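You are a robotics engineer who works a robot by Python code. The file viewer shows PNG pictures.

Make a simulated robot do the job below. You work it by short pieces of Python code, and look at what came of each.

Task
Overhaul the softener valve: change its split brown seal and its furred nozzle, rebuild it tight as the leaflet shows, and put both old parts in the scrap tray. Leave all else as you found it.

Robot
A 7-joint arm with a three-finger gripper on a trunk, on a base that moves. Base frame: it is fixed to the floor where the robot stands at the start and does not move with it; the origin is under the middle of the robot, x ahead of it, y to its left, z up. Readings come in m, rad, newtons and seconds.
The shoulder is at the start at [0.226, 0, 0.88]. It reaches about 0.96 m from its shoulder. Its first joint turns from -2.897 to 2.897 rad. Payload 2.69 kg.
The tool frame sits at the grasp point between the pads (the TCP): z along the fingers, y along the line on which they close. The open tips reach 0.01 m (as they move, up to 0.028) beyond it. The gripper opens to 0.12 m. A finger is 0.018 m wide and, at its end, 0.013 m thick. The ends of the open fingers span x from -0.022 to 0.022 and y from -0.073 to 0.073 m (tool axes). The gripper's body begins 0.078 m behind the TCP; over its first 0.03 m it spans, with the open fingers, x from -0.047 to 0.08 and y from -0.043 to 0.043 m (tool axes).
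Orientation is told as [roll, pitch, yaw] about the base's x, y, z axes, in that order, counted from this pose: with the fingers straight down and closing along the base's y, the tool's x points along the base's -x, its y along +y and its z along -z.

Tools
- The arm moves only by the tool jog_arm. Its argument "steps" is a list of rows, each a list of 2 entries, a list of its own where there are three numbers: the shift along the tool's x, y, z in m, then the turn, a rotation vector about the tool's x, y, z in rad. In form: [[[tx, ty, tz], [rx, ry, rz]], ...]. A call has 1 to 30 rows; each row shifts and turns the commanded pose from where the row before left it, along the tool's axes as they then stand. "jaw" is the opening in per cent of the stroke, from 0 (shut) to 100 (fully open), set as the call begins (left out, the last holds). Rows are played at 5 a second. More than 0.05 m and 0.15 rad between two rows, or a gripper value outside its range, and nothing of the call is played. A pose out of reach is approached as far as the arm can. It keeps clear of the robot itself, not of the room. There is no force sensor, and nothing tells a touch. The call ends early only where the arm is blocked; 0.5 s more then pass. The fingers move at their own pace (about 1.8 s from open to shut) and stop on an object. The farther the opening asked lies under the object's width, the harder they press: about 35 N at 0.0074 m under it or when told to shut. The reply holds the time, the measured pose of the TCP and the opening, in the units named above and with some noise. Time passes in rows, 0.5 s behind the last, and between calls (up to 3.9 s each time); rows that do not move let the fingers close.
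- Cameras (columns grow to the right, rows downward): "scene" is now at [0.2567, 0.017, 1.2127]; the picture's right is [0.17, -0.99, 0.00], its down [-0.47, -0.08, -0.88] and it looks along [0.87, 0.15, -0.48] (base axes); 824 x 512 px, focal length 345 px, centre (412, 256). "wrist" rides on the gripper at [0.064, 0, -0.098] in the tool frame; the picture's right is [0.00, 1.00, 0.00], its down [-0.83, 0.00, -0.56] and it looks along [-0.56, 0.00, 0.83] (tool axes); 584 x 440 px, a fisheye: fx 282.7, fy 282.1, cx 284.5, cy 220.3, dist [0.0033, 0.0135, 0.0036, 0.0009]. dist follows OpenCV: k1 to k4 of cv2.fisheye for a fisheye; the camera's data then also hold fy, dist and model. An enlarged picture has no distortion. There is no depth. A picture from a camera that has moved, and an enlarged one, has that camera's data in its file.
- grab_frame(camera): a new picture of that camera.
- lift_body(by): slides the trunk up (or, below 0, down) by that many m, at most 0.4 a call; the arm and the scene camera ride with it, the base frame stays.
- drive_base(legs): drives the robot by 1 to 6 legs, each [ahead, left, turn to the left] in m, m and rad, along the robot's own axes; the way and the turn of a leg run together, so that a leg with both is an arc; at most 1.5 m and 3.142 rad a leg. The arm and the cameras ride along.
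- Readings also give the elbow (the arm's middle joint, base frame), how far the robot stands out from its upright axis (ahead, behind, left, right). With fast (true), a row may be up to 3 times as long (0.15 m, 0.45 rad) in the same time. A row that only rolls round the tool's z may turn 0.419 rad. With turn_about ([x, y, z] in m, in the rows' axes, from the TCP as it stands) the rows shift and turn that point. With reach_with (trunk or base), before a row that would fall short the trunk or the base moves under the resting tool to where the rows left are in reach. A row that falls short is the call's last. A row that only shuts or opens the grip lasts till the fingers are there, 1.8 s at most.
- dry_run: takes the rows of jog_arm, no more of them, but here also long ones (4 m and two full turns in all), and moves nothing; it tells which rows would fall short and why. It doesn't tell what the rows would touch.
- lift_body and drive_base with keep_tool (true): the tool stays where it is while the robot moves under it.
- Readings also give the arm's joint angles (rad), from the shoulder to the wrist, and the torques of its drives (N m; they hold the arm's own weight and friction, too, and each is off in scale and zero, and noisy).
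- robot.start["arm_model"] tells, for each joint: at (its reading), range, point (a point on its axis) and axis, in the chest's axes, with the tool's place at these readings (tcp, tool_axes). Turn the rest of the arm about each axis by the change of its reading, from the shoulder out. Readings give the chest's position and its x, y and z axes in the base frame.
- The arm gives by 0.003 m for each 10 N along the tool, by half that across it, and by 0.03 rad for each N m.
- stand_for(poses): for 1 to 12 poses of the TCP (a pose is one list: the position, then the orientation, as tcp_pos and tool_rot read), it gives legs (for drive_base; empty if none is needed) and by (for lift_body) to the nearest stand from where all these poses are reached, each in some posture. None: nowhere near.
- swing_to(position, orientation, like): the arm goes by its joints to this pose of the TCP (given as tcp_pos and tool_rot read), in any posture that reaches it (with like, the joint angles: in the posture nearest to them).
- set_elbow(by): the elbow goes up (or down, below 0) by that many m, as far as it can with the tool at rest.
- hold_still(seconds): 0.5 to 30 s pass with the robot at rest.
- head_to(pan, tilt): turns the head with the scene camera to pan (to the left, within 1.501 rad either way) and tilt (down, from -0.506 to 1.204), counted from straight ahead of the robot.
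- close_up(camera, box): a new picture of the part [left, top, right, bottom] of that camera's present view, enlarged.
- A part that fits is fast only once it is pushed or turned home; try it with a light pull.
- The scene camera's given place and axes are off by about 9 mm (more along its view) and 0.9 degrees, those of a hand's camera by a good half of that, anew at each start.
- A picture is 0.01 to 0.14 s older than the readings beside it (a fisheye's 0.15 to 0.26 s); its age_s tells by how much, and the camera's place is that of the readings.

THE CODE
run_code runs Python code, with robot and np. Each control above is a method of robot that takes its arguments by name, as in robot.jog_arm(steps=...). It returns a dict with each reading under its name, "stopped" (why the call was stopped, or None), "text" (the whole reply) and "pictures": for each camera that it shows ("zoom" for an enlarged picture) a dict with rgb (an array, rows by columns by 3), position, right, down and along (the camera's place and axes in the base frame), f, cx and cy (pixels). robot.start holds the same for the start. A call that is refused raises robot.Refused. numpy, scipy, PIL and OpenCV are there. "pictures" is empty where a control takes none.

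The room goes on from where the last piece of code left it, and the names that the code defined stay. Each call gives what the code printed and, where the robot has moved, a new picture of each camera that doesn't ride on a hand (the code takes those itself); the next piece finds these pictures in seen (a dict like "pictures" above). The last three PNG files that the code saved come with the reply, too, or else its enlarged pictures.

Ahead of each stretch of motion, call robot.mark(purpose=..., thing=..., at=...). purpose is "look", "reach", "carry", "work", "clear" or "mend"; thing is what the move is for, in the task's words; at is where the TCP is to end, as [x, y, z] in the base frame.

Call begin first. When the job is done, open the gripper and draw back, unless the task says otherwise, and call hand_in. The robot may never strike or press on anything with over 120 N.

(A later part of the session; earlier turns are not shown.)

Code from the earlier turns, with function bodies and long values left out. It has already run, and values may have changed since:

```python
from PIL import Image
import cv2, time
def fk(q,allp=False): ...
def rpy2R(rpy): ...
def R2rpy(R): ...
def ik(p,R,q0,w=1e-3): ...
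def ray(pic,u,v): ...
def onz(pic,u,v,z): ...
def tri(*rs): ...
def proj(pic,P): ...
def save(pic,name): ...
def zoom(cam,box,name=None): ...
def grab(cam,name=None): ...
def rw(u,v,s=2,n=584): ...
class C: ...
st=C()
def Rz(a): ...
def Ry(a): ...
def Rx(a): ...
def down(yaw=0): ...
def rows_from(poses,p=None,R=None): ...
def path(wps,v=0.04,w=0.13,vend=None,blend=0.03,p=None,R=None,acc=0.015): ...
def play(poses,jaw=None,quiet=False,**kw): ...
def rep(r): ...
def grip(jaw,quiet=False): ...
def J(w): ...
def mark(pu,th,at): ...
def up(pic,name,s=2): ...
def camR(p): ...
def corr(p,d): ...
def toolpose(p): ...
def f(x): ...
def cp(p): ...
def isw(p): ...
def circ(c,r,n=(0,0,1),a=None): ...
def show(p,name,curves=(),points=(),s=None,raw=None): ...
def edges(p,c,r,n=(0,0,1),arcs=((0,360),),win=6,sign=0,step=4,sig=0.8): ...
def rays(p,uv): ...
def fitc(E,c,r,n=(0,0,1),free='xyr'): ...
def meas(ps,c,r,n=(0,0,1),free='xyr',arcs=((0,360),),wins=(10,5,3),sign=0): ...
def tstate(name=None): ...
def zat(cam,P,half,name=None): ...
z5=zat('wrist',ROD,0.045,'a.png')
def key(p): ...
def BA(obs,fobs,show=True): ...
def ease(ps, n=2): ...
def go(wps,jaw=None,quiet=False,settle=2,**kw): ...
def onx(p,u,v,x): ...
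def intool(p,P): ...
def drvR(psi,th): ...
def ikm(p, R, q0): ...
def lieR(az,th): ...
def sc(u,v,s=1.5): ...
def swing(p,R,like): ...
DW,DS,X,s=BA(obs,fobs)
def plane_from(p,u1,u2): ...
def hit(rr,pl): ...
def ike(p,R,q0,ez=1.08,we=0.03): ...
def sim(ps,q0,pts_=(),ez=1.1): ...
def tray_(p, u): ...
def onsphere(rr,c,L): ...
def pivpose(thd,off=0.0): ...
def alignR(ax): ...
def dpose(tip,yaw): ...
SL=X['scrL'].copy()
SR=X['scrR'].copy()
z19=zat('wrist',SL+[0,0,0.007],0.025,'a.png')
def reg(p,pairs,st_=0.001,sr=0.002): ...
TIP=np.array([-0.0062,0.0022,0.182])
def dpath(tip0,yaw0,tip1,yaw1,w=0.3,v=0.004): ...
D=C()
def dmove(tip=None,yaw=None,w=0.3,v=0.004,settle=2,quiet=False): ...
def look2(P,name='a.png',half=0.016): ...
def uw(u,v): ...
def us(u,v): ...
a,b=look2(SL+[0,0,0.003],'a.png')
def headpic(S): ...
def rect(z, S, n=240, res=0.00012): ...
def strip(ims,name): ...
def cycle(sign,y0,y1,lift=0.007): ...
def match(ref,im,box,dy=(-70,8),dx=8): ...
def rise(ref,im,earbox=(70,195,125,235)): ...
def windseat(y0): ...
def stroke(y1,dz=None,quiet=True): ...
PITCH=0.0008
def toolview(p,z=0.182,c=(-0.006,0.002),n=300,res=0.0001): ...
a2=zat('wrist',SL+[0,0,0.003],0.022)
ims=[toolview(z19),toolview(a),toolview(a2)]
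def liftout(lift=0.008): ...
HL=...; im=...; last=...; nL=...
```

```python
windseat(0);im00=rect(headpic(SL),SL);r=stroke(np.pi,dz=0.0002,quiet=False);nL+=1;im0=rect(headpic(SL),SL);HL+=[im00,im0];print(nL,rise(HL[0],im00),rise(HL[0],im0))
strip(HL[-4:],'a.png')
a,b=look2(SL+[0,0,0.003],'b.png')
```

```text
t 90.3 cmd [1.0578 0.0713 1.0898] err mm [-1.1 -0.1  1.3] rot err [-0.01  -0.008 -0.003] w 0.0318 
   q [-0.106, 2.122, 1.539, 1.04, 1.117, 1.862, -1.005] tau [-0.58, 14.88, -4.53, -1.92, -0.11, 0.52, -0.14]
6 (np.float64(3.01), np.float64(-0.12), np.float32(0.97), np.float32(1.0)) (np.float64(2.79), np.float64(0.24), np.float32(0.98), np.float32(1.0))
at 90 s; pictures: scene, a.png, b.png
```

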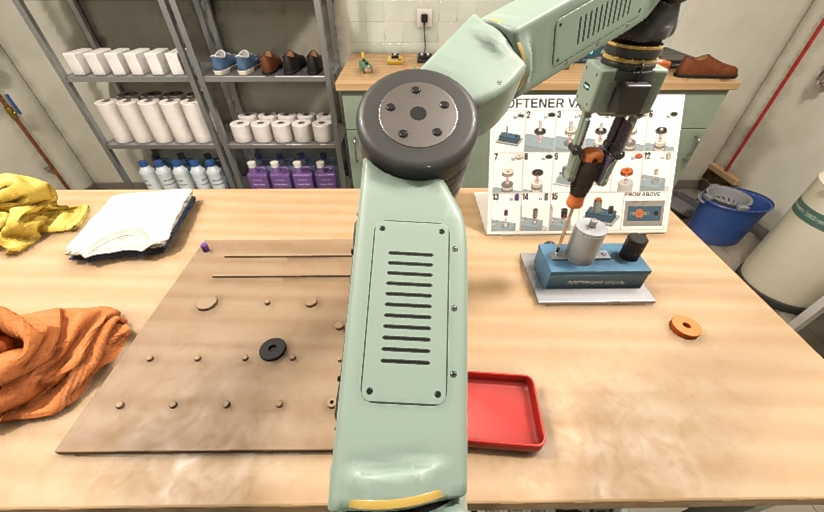

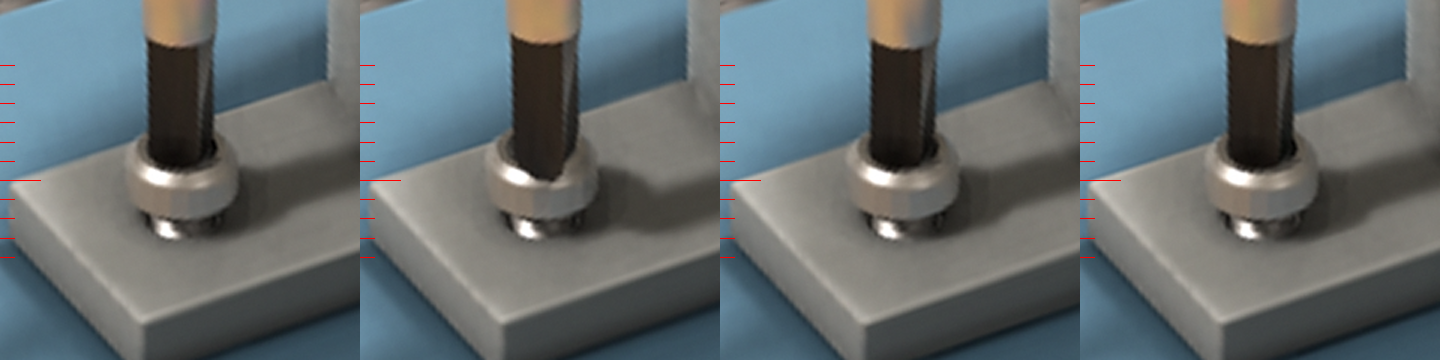

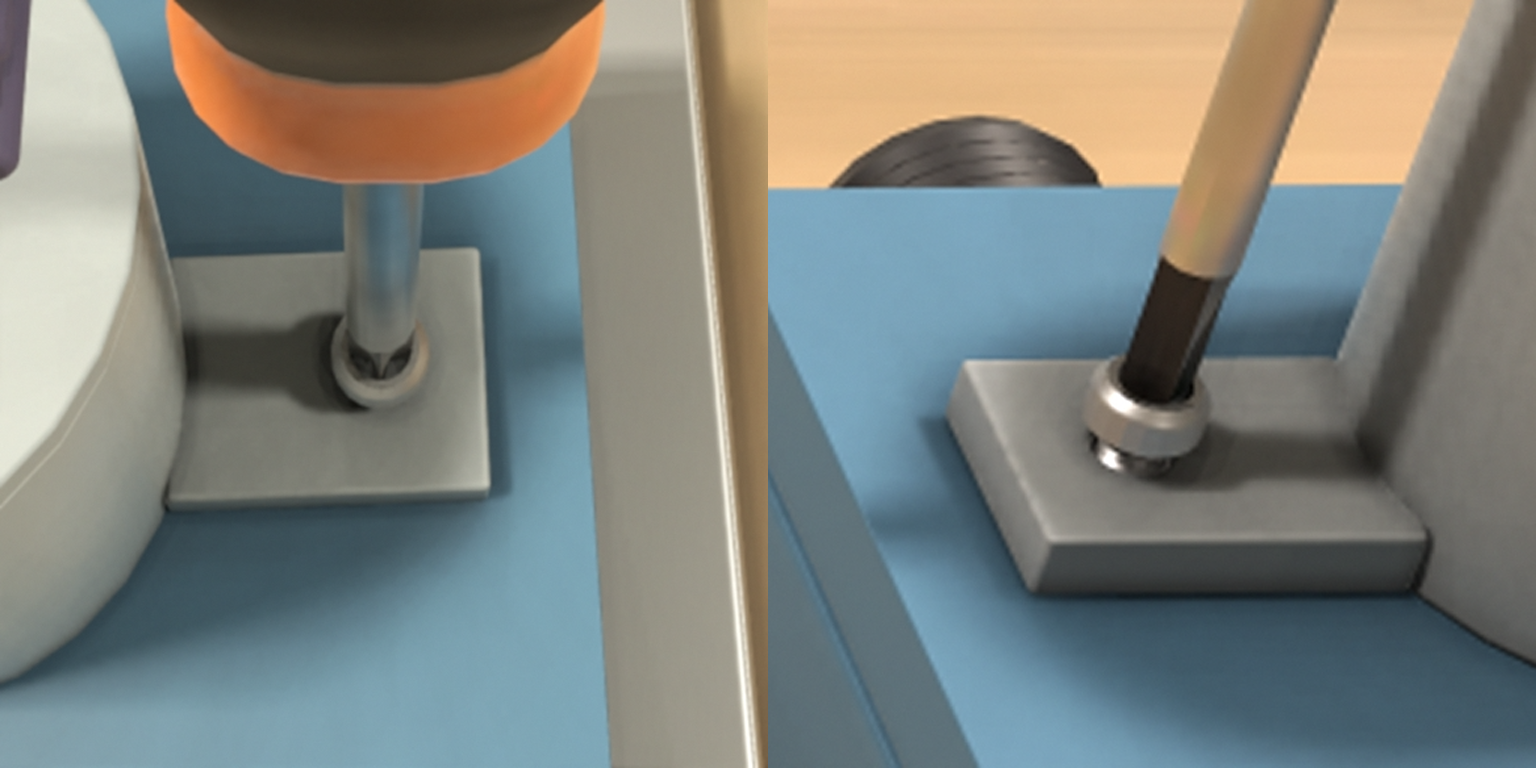

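```python
SEATL=D.tip.copy()
mark('clear','left screw',st.p+[0,0,0.018])
ps=ease(dpath(D.tip,D.yaw,D.tip+[0,0,0.018],D.yaw,v=0.004));r=play(ps);D.tip=D.tip+[0,0,0.018]
a,b=look2(SL+[0,0,0.008],'a.png')
```

```text
t 92.2 cmd [1.0578 0.0713 1.1078] err mm [-1.2 -0.1 -1.9] rot err [0.002 0.001 0.001] w 0.0318 
   q [-0.075, 2.138, 1.546, 0.979, 1.115, 1.902, -0.984] tau [0.61, 20.54, -6.86, -4.05, -0.03, 0.08, -0.02]
at 92 s; pictures: scene, a.png
```

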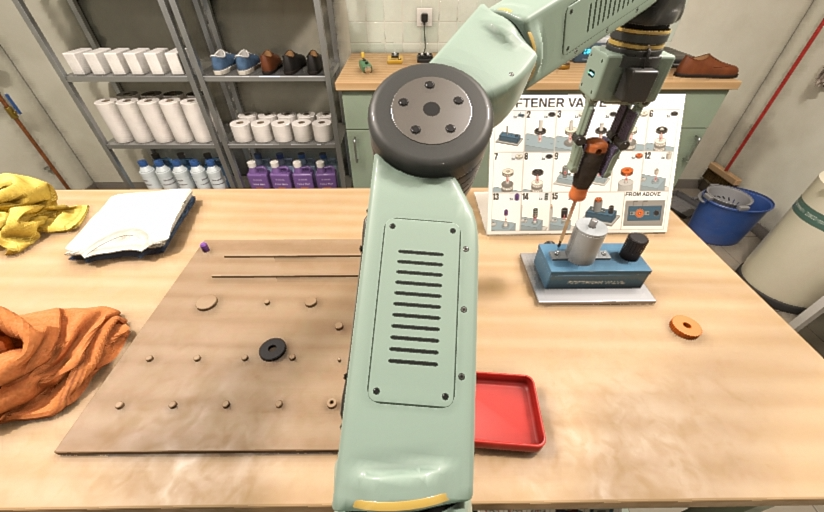

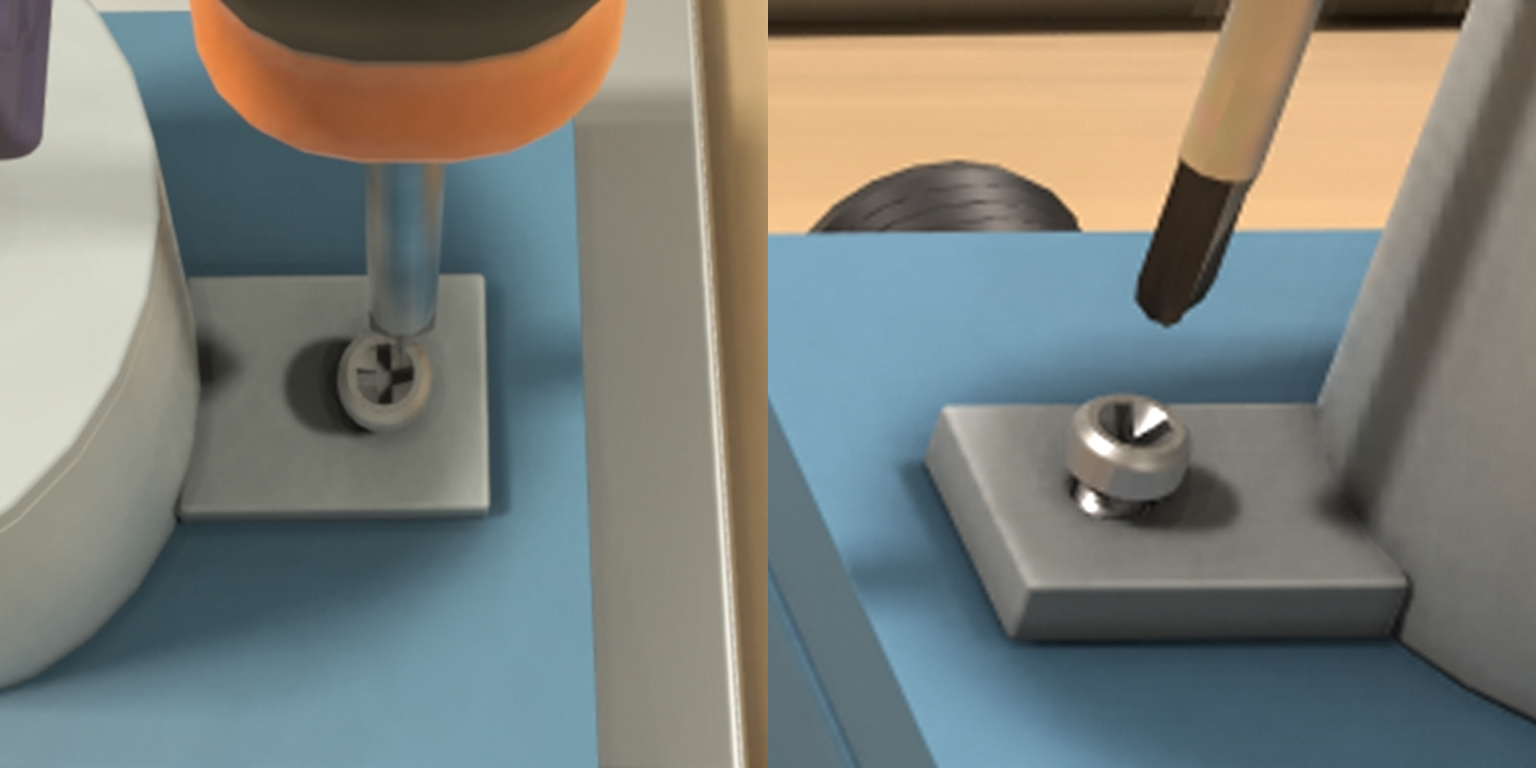

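```python
c0=onz(cp(z5),*rw(940,842),SR[2])
for u in [(937,820),(962,838),(943,862),(918,845)]:
    d=onz(cp(z5),*rw(*u),SR[2])-c0;print(np.degrees(np.arctan2(d[1],d[0])))
yR=np.radians(8)
wp=[dpose([1.025,0.064,0.926],2.4),dpose([1.008,0.027,0.926],1.6),dpose([1.025,-0.012,0.924],0.8),dpose(SR+[-0.001,0.0003,0.005],yR)]
ps=ease(path(wp,v=0.02,w=0.35,blend=0.012))
print(len(ps),robot.dry_run(steps=rows_from(ps+dpath(SR,yR,SR,yR+4.72,w=0.5)))['text'])
mark('work','right screw',wp[-1][0])
r=play(ps,fast=True);D.tip=SR+[-0.001,0.0003,0.005];D.yaw=yR;print(r['elbow'])
a,b=look2(SR+[0,0,0.003],'a.png')
```

```text
0.5992915395499971
-80.02602631018725
-178.62355320511892
97.51705147916621
12 every row is in reach
t 95.0 cmd [ 1.051  -0.0171  1.0947] err mm [-1.1  0.5 -3.2] rot err [-0.001  0.001  0.002] w 0.0318 
   q [0.202, 1.991, 1.377, 0.737, 1.391, 1.995, 1.974] tau [0.63, 23.67, -5.79, -1.15, -0.01, 0.2, -0.01]
[0.8515, 0.2501, 1.1715]
at 95 s; pictures: scene, a.png
```

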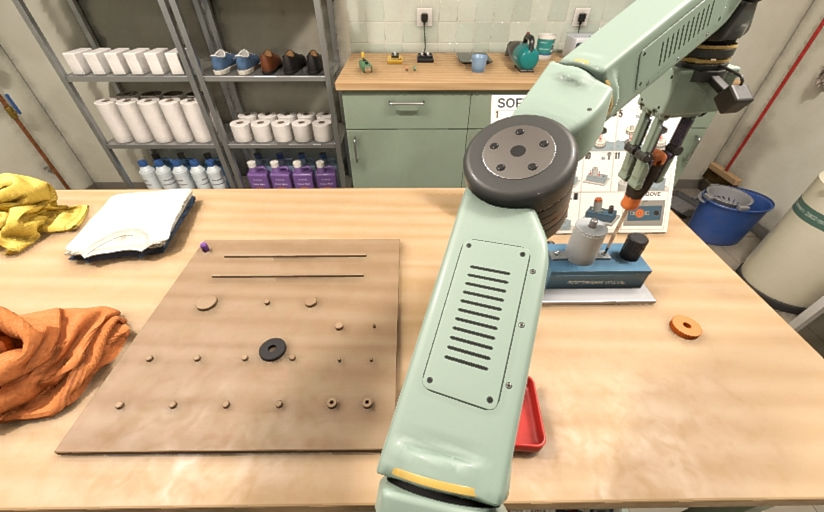

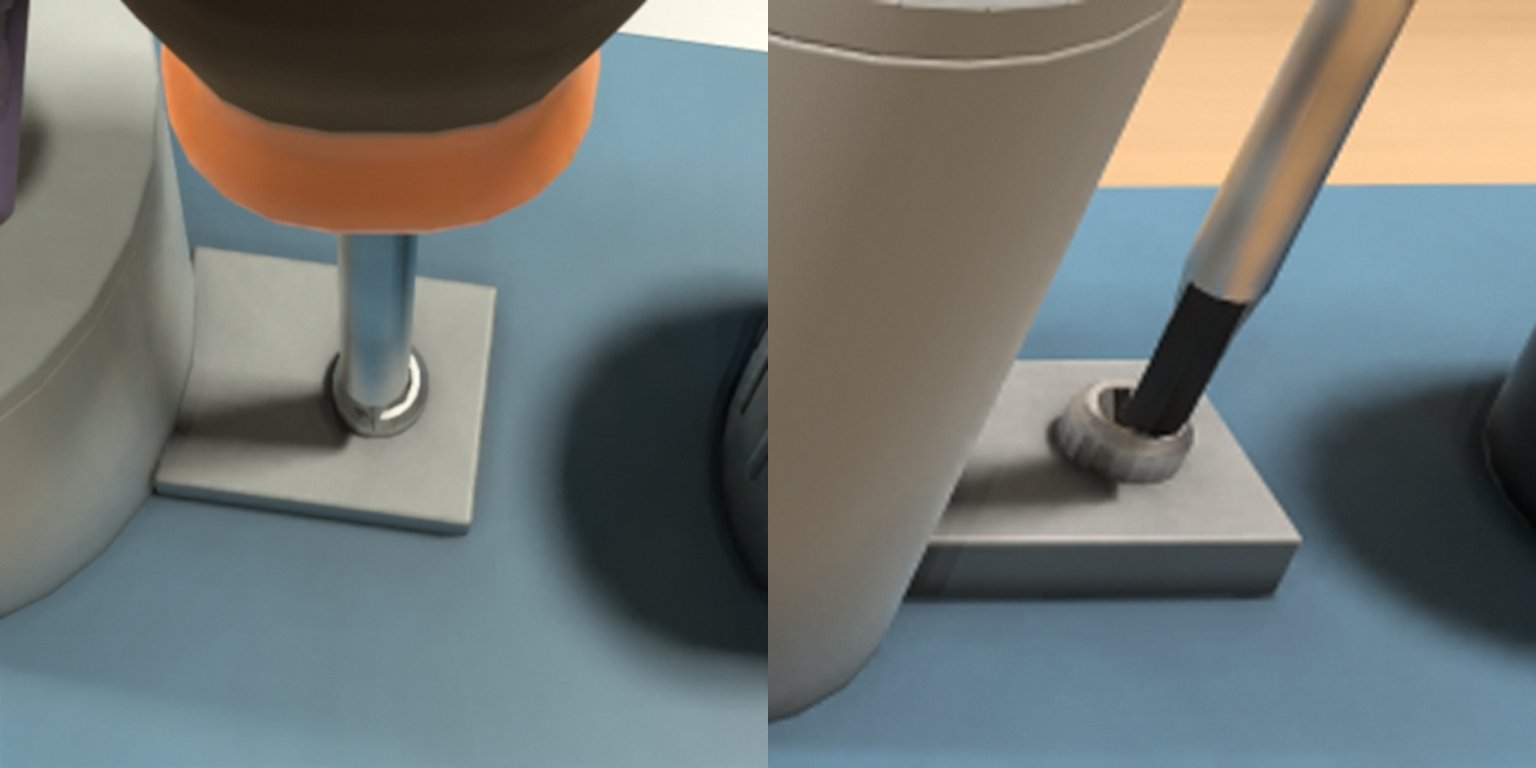

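```python
t1=SR+[0.0008,0.0003,0.0045];t2=SR+[0.0005,0.0003,-0.002]
ps=[dpose(t1,yR)]+dpath(t1,yR,t2,yR,v=0.0025)
r=play(ease(ps,1));D.tip=t2
a,b=look2(SR+[0,0,0.003],'a.png');HR=[rect(b,SR)]
strip(HR,'b.png')
```

```text
t 96.4 cmd [ 1.0525 -0.0171  1.0877] err mm [-2.3  0.8 -0.3] rot err [-0.004 -0.008  0.002] w 0.0318 
   q [0.19, 1.984, 1.375, 0.756, 1.391, 1.981, 1.97] tau [-0.25, 18.63, -4.89, -0.41, -0.22, 0.26, -0.07]
at 97 s; pictures: scene, a.png, b.png
```

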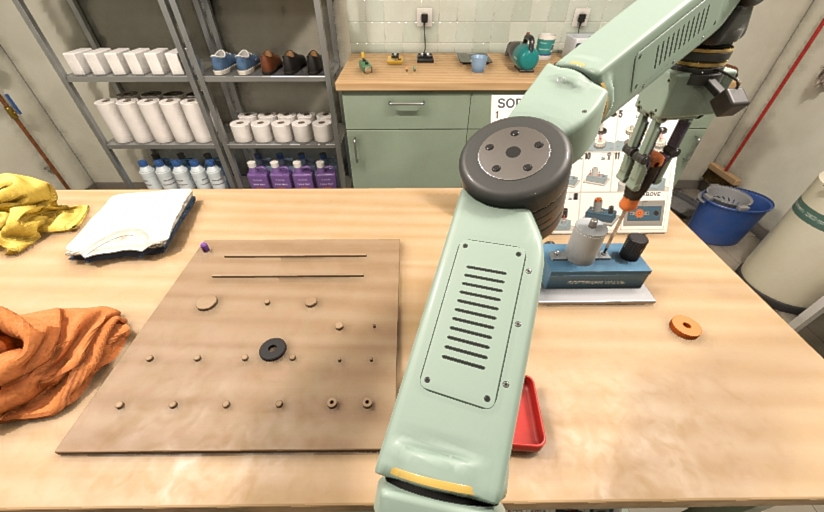

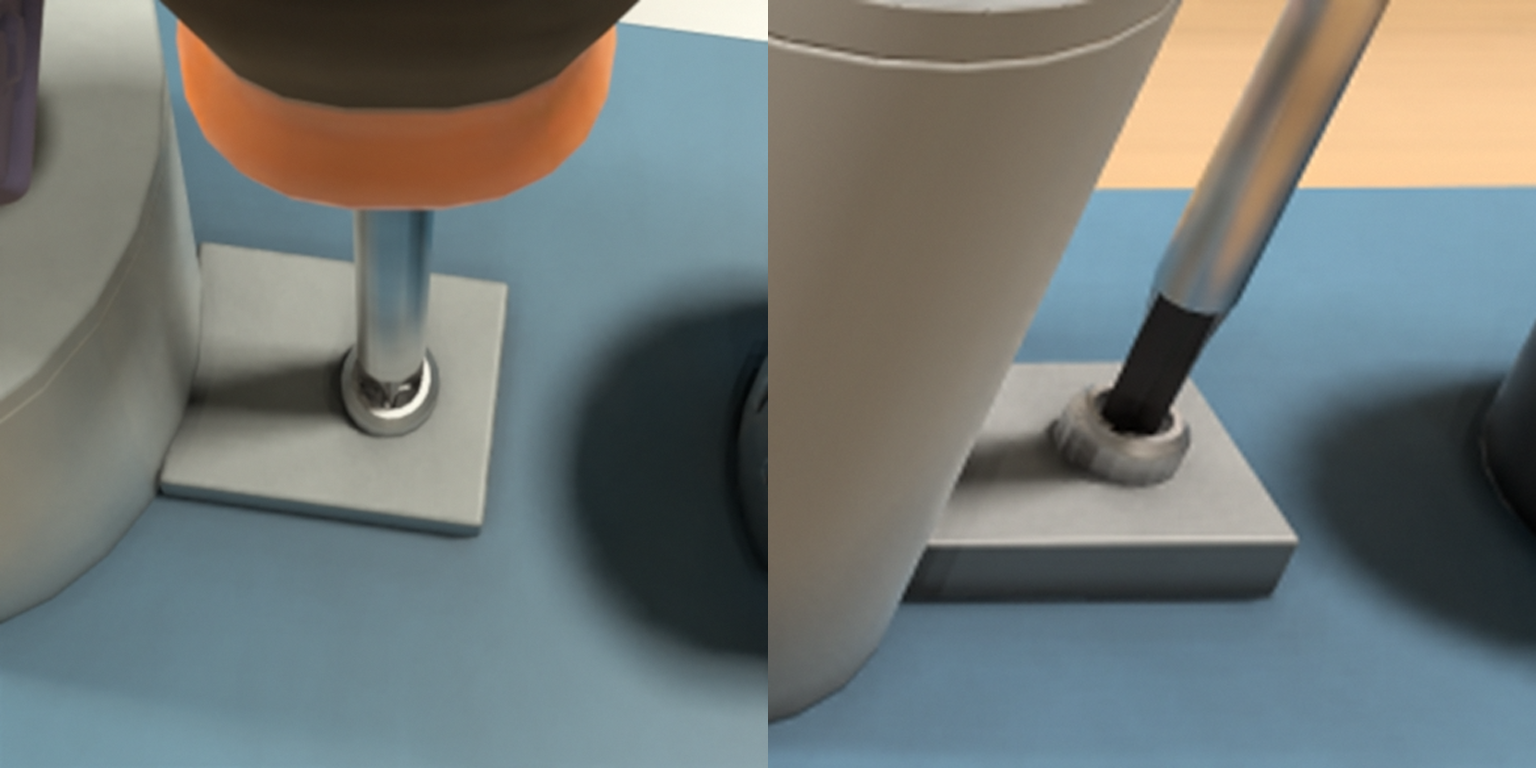

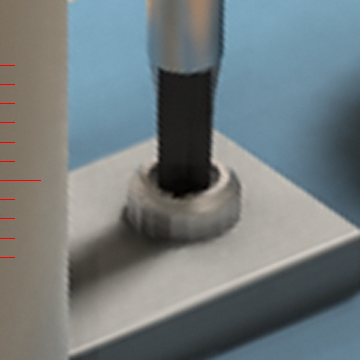

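```python
EB=(185,140,232,205)
D.tip=D.tip+[0,0,0.0004]
nR=0
while nR<5:
    if nR: liftout(0.009);windseat(yR)
    stroke(yR+1.5*np.pi);nR+=1
    im=rect(headpic(SR),SR);HR.append(im);last=rise(HR[0],im,EB);print(nR,last,st.last['joint torques'])
    if abs(last[0]-0.6*nR)>0.3: break
strip(HR[-4:],'a.png');rep(st.last)
```

```text
1 (np.float64(0.48), np.float64(-0.12), np.float32(0.97), np.float32(1.0)) [-0.51, 19.11, -4.31, -2.33, 0.04, 0.19, -0.1]
2 (np.float64(1.04), np.float64(-0.12), np.float32(0.91), np.float32(1.0)) [0.43, 18.41, -3.59, -2.15, -0.4, 0.86, -0.07]
3 (np.float64(1.67), np.float64(-0.12), np.float32(0.85), np.float32(1.0)) [-0.37, 18.18, -3.64, -1.65, -0.21, 0.73, -0.08]
4 (np.float64(0.49), np.float64(-0.84), np.float32(0.67), np.float32(1.0)) [0.7, 13.54, -2.73, -0.69, -0.77, 0.78, -0.04]
t 122.3 cmd [ 1.0569 -0.0137  1.0905] err mm [-3.2  0.7  3.1] rot err [-0.007 -0.018 -0.004] w 0.0318 
   q [0.227, 2.093, 1.665, 0.684, 1.157, 1.918, -2.665] tau [0.7, 13.54, -2.73, -0.69, -0.77, 0.78, -0.04]
at 122 s; pictures: scene, a.png
```

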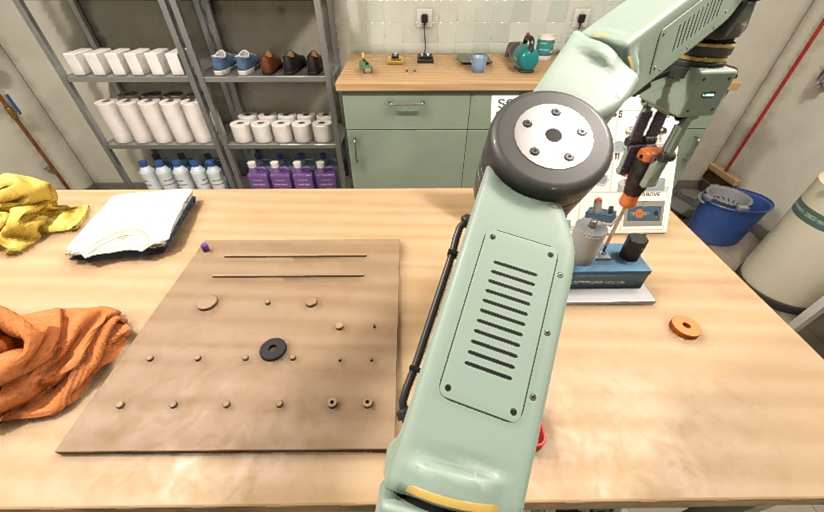

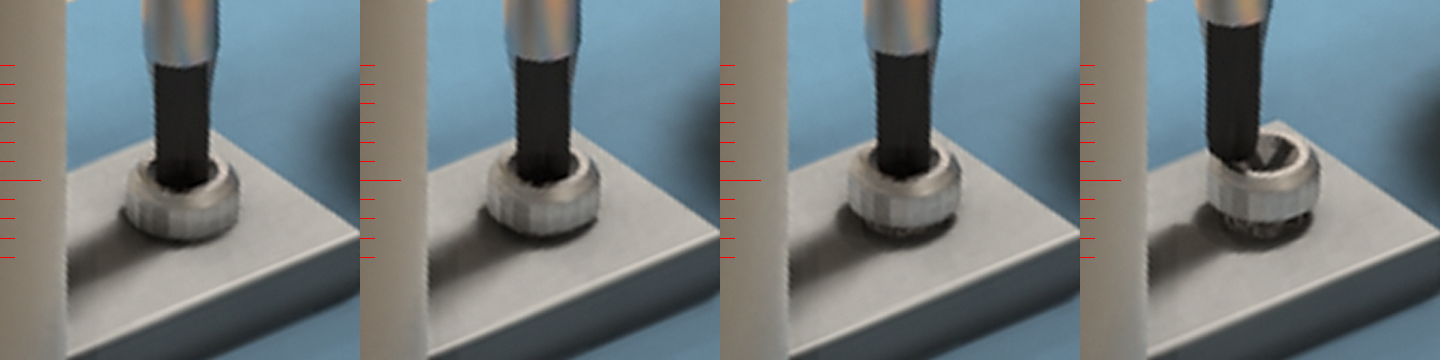

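```python
a,b=look2(SR+[0,0,0.003],'a.png')
ims=[toolview(z19),toolview(a)]
for im in ims: cv2.drawMarker(im,(150,150),(255,0,0),cv2.MARKER_CROSS,10,1)
Image.fromarray(cv2.resize(np.hstack(ims),None,fx=1.6,fy=1.6,interpolation=cv2.INTER_CUBIC)).save('b.png')
for p_,R_,r_ in st.log[-12:]:
    e=np.array(r_['tcp_pos'])+rpy2R(r_['tool_rot'])@TIP-(p_+R_@TIP);print(np.round(e*1e3,1),np.round((np.array(r_['tcp_pos'])-p_)*1e3,1),r_['joint angles'][6],r_['chest position'],r_['joint torques'])
```

```text
[-1.3  0.4 -3.2] [-1.1  0.5 -3.2] 1.974 [0.4393, 0.3449, 1.0175] [0.63, 23.67, -5.79, -1.15, -0.01, 0.2, -0.01]
[-0.9  0.  -0.2] [-2.3  0.8 -0.3] 1.97 [0.4389, 0.345, 1.0176] [-0.25, 18.63, -4.89, -0.41, -0.22, 0.26, -0.07]
[-0.4 -1.7 -0.6] [-1.3 -0.9 -0.6] -2.665 [0.4388, 0.345, 1.0176] [-0.51, 19.11, -4.31, -2.33, 0.04, 0.19, -0.1]
[-0.4  0.8 -3.1] [-1.   0.4 -3.1] -2.646 [0.4393, 0.3449, 1.0175] [0.62, 23.62, -5.62, -2.95, -0.14, 0.17, -0.02]
[-0.5  0.1 -0.8] [-1.6  0.3 -0.9] 1.977 [0.4387, 0.3451, 1.0178] [0.34, 17.57, -4.83, -1.11, -0.45, 0.21, -0.1]
[-0.9 -1.5 -0.5] [-2.5 -0.8 -0.5] -2.663 [0.4388, 0.3451, 1.0176] [0.43, 18.41, -3.59, -2.15, -0.4, 0.86, -0.07]
[-1.5  0.5 -3.9] [-1.1 -0.3 -3.9] -2.639 [0.4392, 0.3448, 1.0175] [0.96, 23.52, -5.0, -3.11, 0.03, 0.16, -0.02]
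[ 0.4  0.  -1. ] [-0.9  0.1 -1.1] 1.983 [0.4387, 0.3452, 1.0178] [0.23, 16.9, -3.98, -0.88, -0.26, 0.07, -0.01]
[-0.6 -2.1 -0.2] [-1.9 -1.1 -0.2] -2.658 [0.4388, 0.3451, 1.0176] [-0.37, 18.18, -3.64, -1.65, -0.21, 0.73, -0.08]
[-3.6  0.4 -5.5] [-3.2 -0.4 -5.5] -2.646 [0.4392, 0.3448, 1.0175] [0.04, 22.69, -4.81, -3.57, -0.03, 0.18, -0.01]
[-2.9  1.4  2.5] [-4.6  1.   2.4] 1.977 [0.4387, 0.3449, 1.017] [1.29, 13.7, -1.79, -1.1, -0.44, 0.09, -0.04]
[-0.  -0.6  3.2] [-3.2  0.7  3.1] -2.665 [0.4389, 0.3448, 1.0168] [0.7, 13.54, -2.73, -0.69, -0.77, 0.78, -0.04]
at 122 s; pictures: a.png, b.png
```

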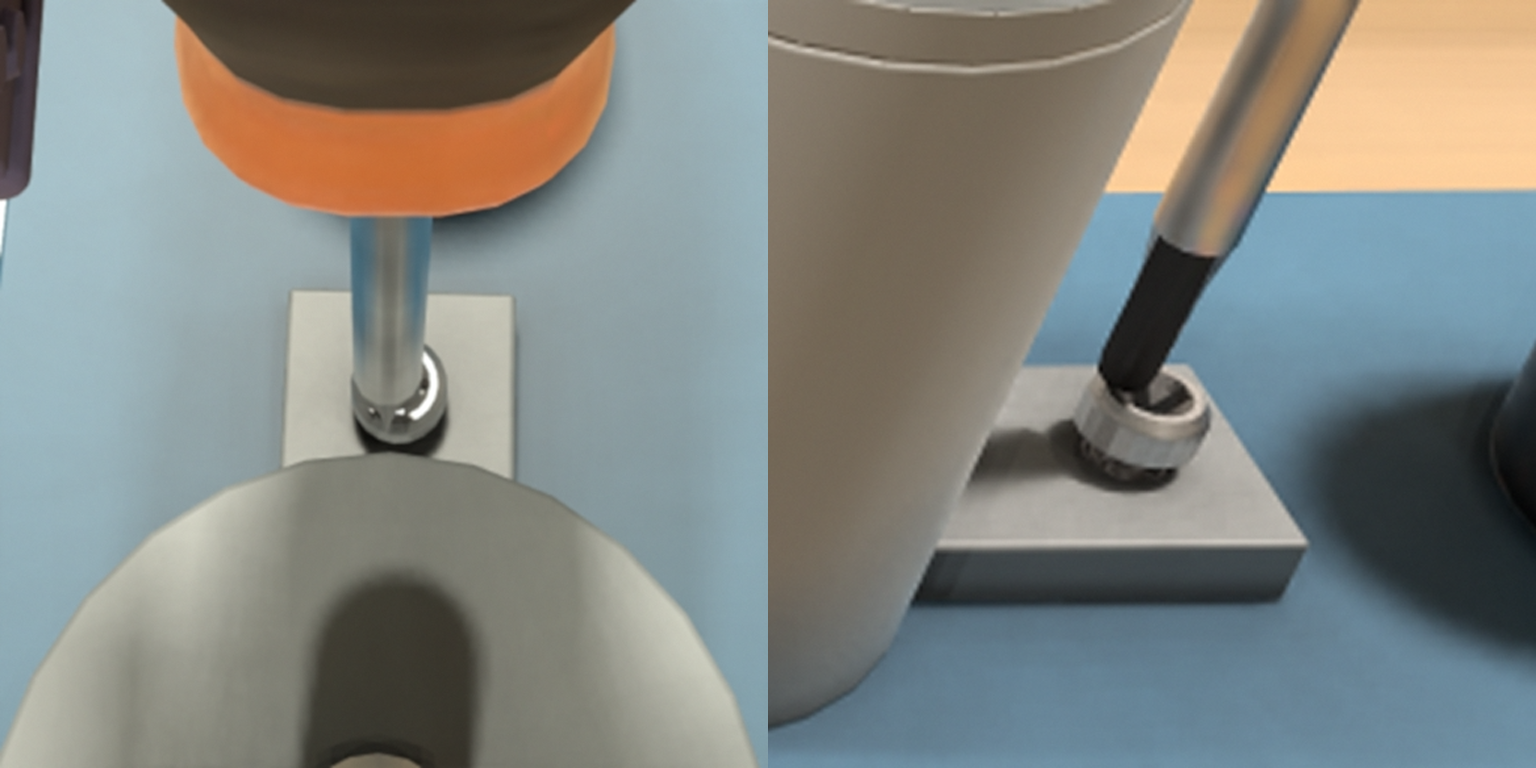

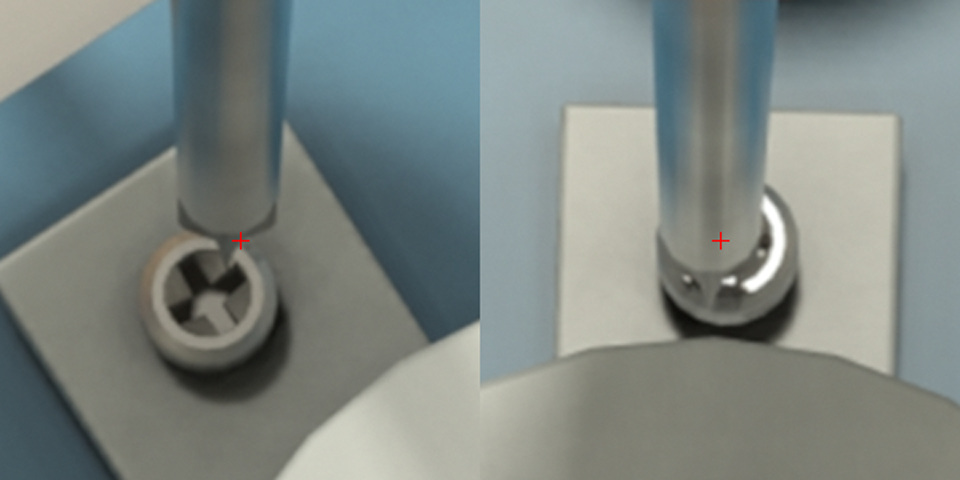

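```python
mark('mend','right screw',st.p)
ZR=0.0023
t1=D.tip+[0,0,0.006];t2=SR+[0.0003,0,ZR+0.0075]
ps=[dpose(D.tip+[0,0,0.004],D.yaw),dpose(D.tip+[0,0,0.008],D.yaw),dpose(D.tip+[0,0,0.0105],D.yaw)]+dpath(D.tip+[0,0,0.0105],D.yaw,t2,yR,w=0.43)
r=play(ease(ps),fast=True);D.tip=t2;D.yaw=yR
a,b=look2(SR+[0,0,0.003],'a.png')
ims=[toolview(z19),toolview(a)]
for im in ims: cv2.drawMarker(im,(150,150),(255,0,0),cv2.MARKER_CROSS,10,1)
Image.fromarray(cv2.resize(np.hstack(ims),None,fx=1.6,fy=1.6,interpolation=cv2.INTER_CUBIC)).save('b.png')
im=rect(b,SR);print(rise(HR[0],im,EB),rise(HR[3],im,EB))
```

```text
t 125.9 cmd [ 1.0523 -0.0174  1.0995] err mm [-3.5 -1.4 -5.5] rot err [-0.001  0.005 -0.001] w 0.0318 
   q [0.216, 2.009, 1.412, 0.703, 1.361, 1.991, 1.993] tau [0.1, 23.58, -5.35, -1.36, 0.0, 0.12, -0.08]
(np.float64(0.08), np.float64(-0.12), np.float32(0.48), np.float32(1.0)) (np.float64(0.46), np.float64(0.0), np.float32(0.72), np.float32(1.0))
at 126 s; pictures: scene, a.png, b.png
```

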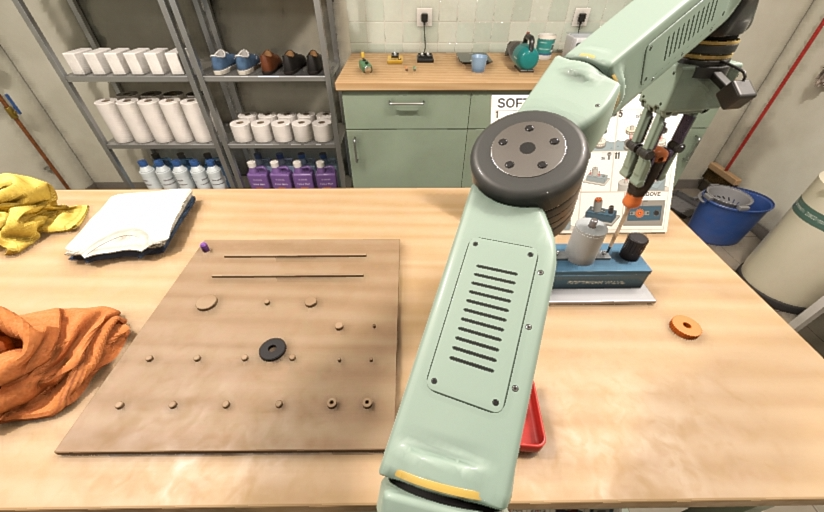

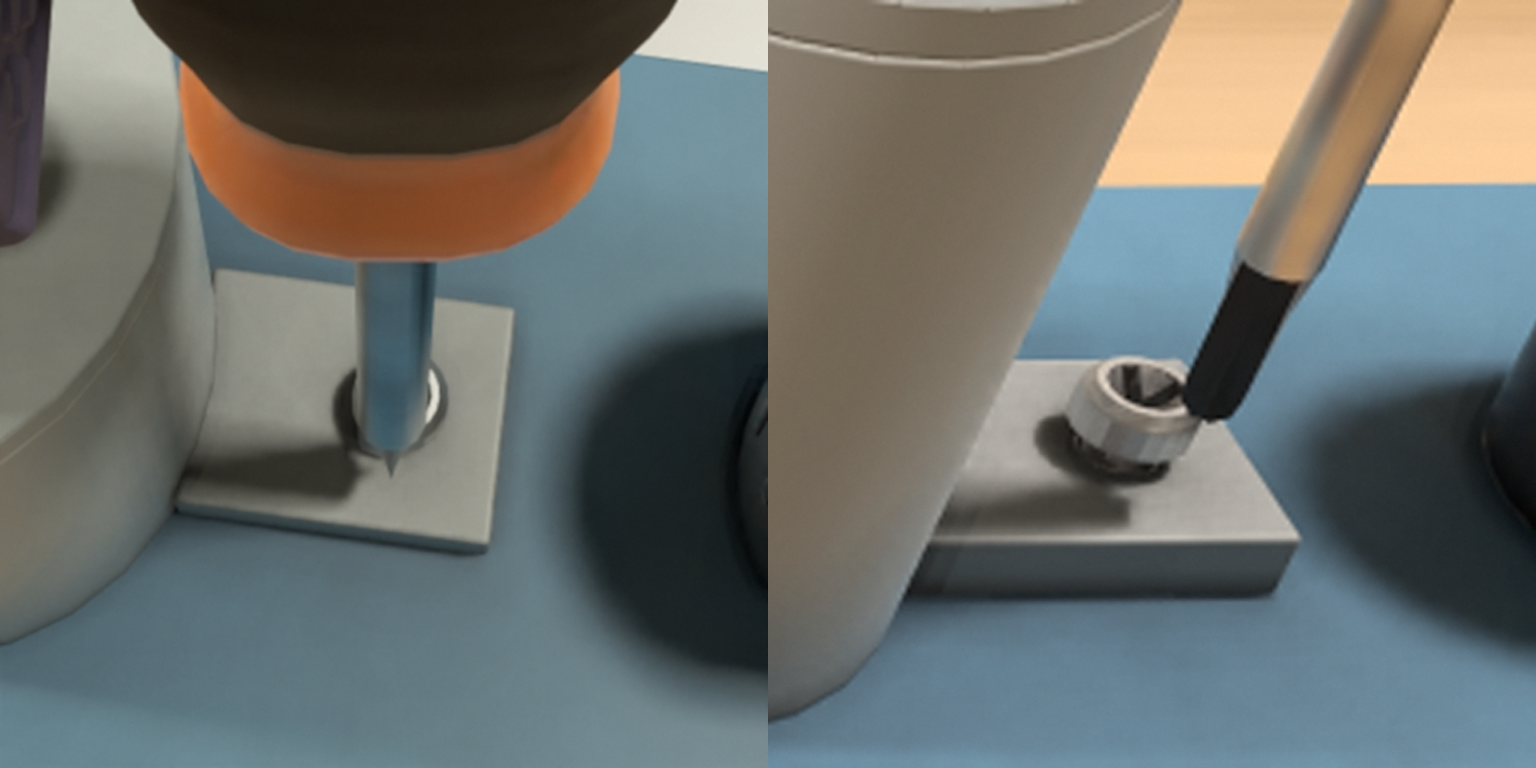

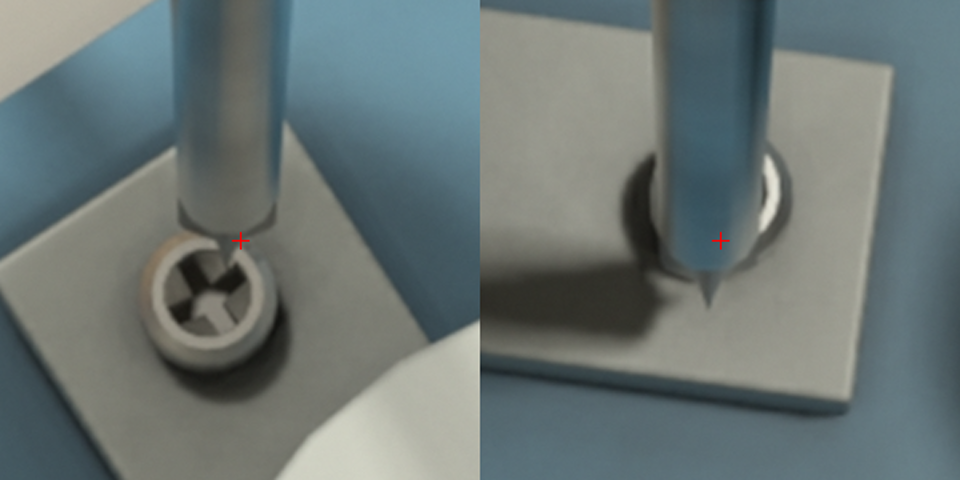

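```python
TIP=np.array([-0.0038,0.0022,0.182]);AXD=np.array([0.0,0.0176,1.0]);AXD/=np.linalg.norm(AXD)
r=robot.hold_still(seconds=1.0);rep(r);print(r['chest position']);tstate()
a,b=look2(SR+[0,0,0.003],'a.png')
```

```text
t 126.9 cmd [ 1.0523 -0.0174  1.0995] err mm [-3.4 -1.2 -5.5] rot err [-0.001  0.003  0.   ] w 0.0318 
   q [0.216, 2.009, 1.412, 0.705, 1.361, 1.99, 1.993] tau [0.56, 23.46, -6.17, -1.49, -0.14, 0.12, -0.08]
[0.439, 0.3445, 1.0163]
cam-tool [ 1.0479 -0.0187  1.0958] err mm [-4.42 -1.24 -3.7 ] rot err mrad [-2.7  3.3  0.9]
at 127 s; pictures: scene, a.png
```

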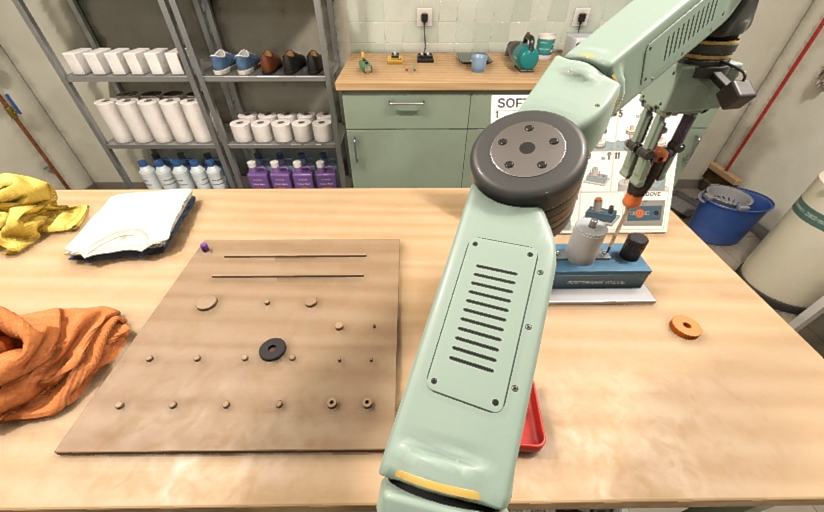

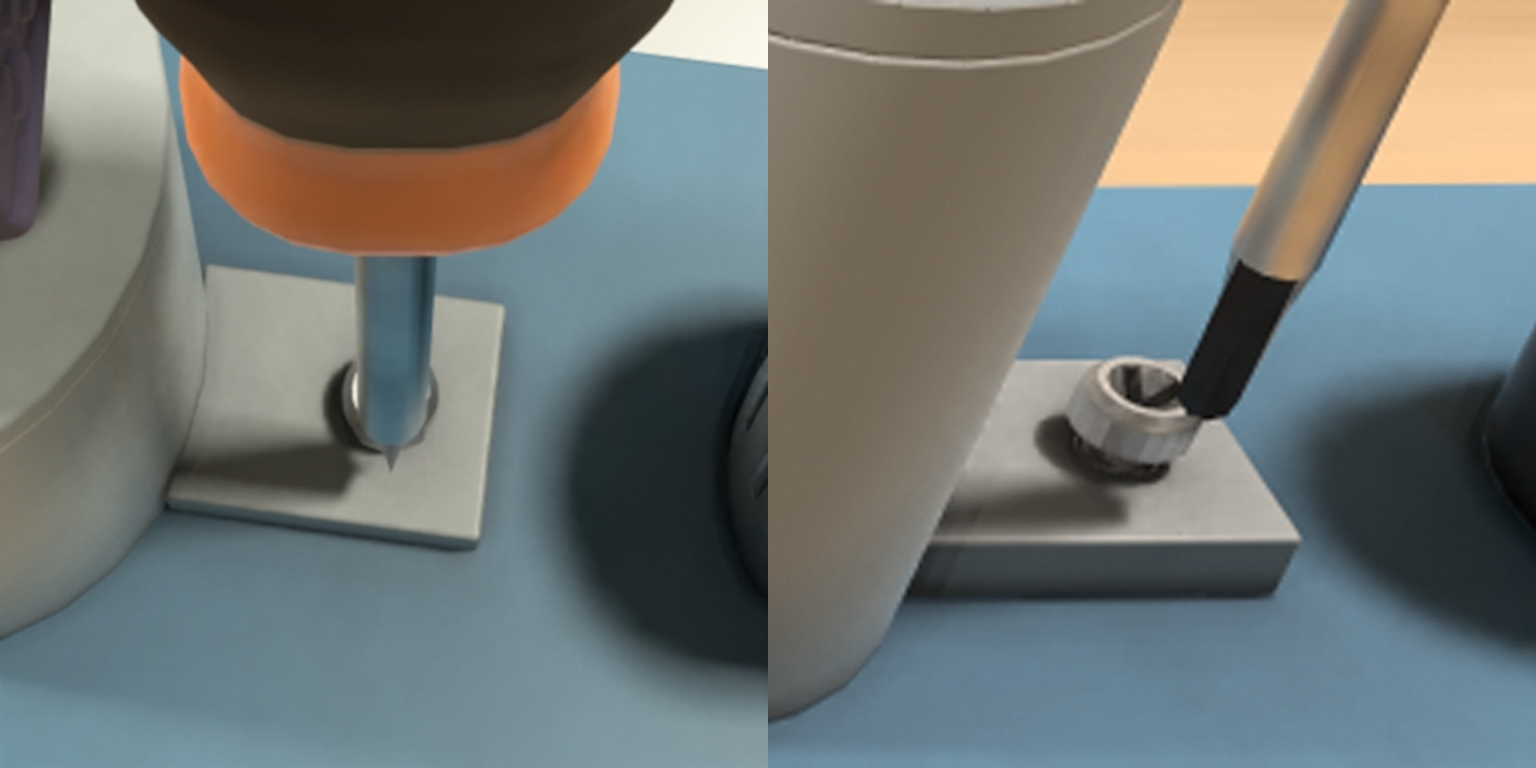

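```python
def resync(r=None,show=True):
    r=st.last if r is None else r
    e=np.array(r['tcp_pos'])-st.p;st.p=st.p+e
    if show: print('resync',np.round(e*1e3,1))
st.last=r
w=reg(a,[(X['earRB'],uw(503,306)),(X['earRF'],uw(477,540))]);s_=reg(b,[(X['earRB'],us(1184,360)),(X['earRF'],us(1298,540))])
tw,e=tri(ray(cp(w),*uw(392,441)),ray(cp(s_),*us(1207,420)));hd,e2=tri(ray(cp(w),*uw(391,400)),ray(cp(s_),*us(1141,381)))
print('tip',(tw-SR)*1e3,e,'head',(hd-SR)*1e3,e2)
resync();print('model tip',(st.p+st.R@TIP-SR)*1e3)
```

```text
tip [-5.2982 -1.3841  4.7827] [0.0006 0.0006] head [-0.5705  0.1786  3.7853] [0.0007 0.0007]
resync [-3.4 -1.2 -5.5]
model tip [-5.5159 -1.4971  4.3539]
at 127 s; pictures: none, as the robot has not moved
```

```python
mark('work','right screw',dpose(SR,yR)[0])
t0=st.p+st.R@TIP;t1=SR+[0,0,0.006];t2=SR+[0,0,-0.0015]
ps=[dpose((t0+t1)/2+[0,0,0.001],yR),dpose(t1,yR)]+dpath(t1,yR,t2,yR,v=0.0025)
r=play(ease(ps,1));D.tip=t2
a,b=look2(SR+[0,0,0.003],'a.png');im=rect(b,SR);print(rise(HR[3],im,EB));HR.append(im)
```

```text
t 128.6 cmd [ 1.0521 -0.0174  1.0881] err mm [-0.1  0.4  2.1] rot err [-0.004  0.002  0.   ] w 0.0318 
   q [0.201, 2.002, 1.412, 0.731, 1.367, 1.972, 1.988] tau [0.33, 20.42, -4.53, -1.28, 0.06, 0.05, 0.02]
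(np.float64(0.57), np.float64(0.0), np.float32(0.96), np.float32(1.0))
at 129 s; pictures: scene, a.png
```

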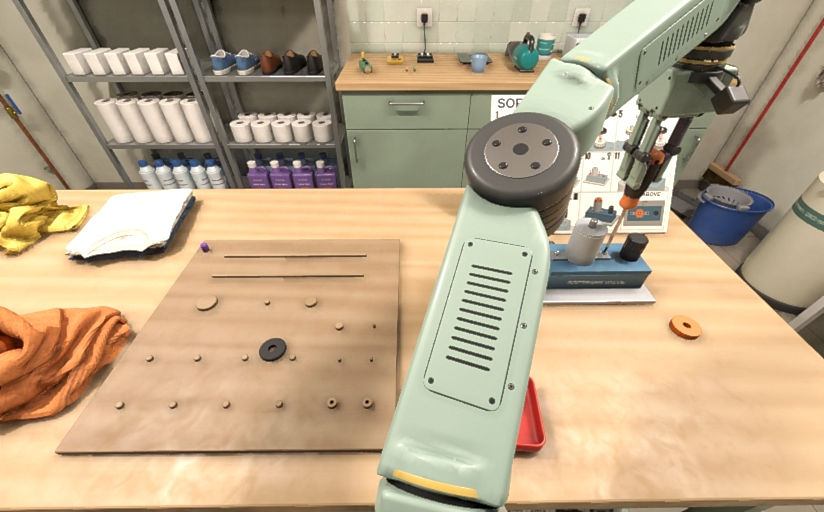

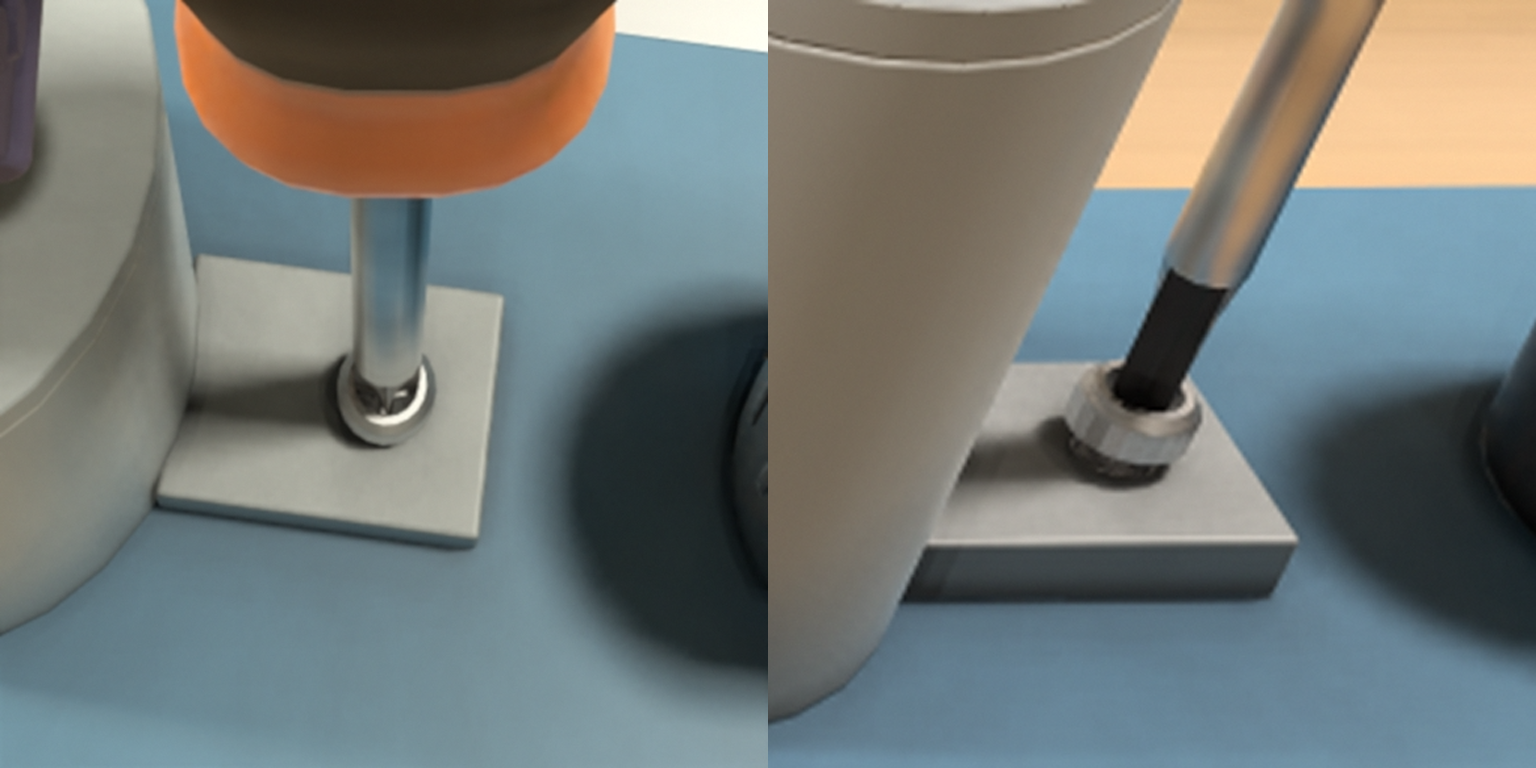

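```python
r=stroke(yR+np.radians(278),quiet=False)
im=rect(headpic(SR),SR);print(rise(HR[-1],im,EB));HR.append(im);strip([HR[3],HR[-2],HR[-1],HL[-1]],'a.png')
```

```text
t 132.0 cmd [ 1.0559 -0.014   1.0887] err mm [0.3 1.2 2.9] rot err [-0.01   0.006  0.001] w 0.0318 
   q [0.218, 2.08, 1.642, 0.674, 1.157, 1.922, -2.805] tau [-0.53, 20.72, -3.55, -2.43, 0.5, 0.36, -0.08]
(np.float64(0.59), np.float64(-0.12), np.float32(0.93), np.float32(1.0))
at 132 s; pictures: scene, a.png
```

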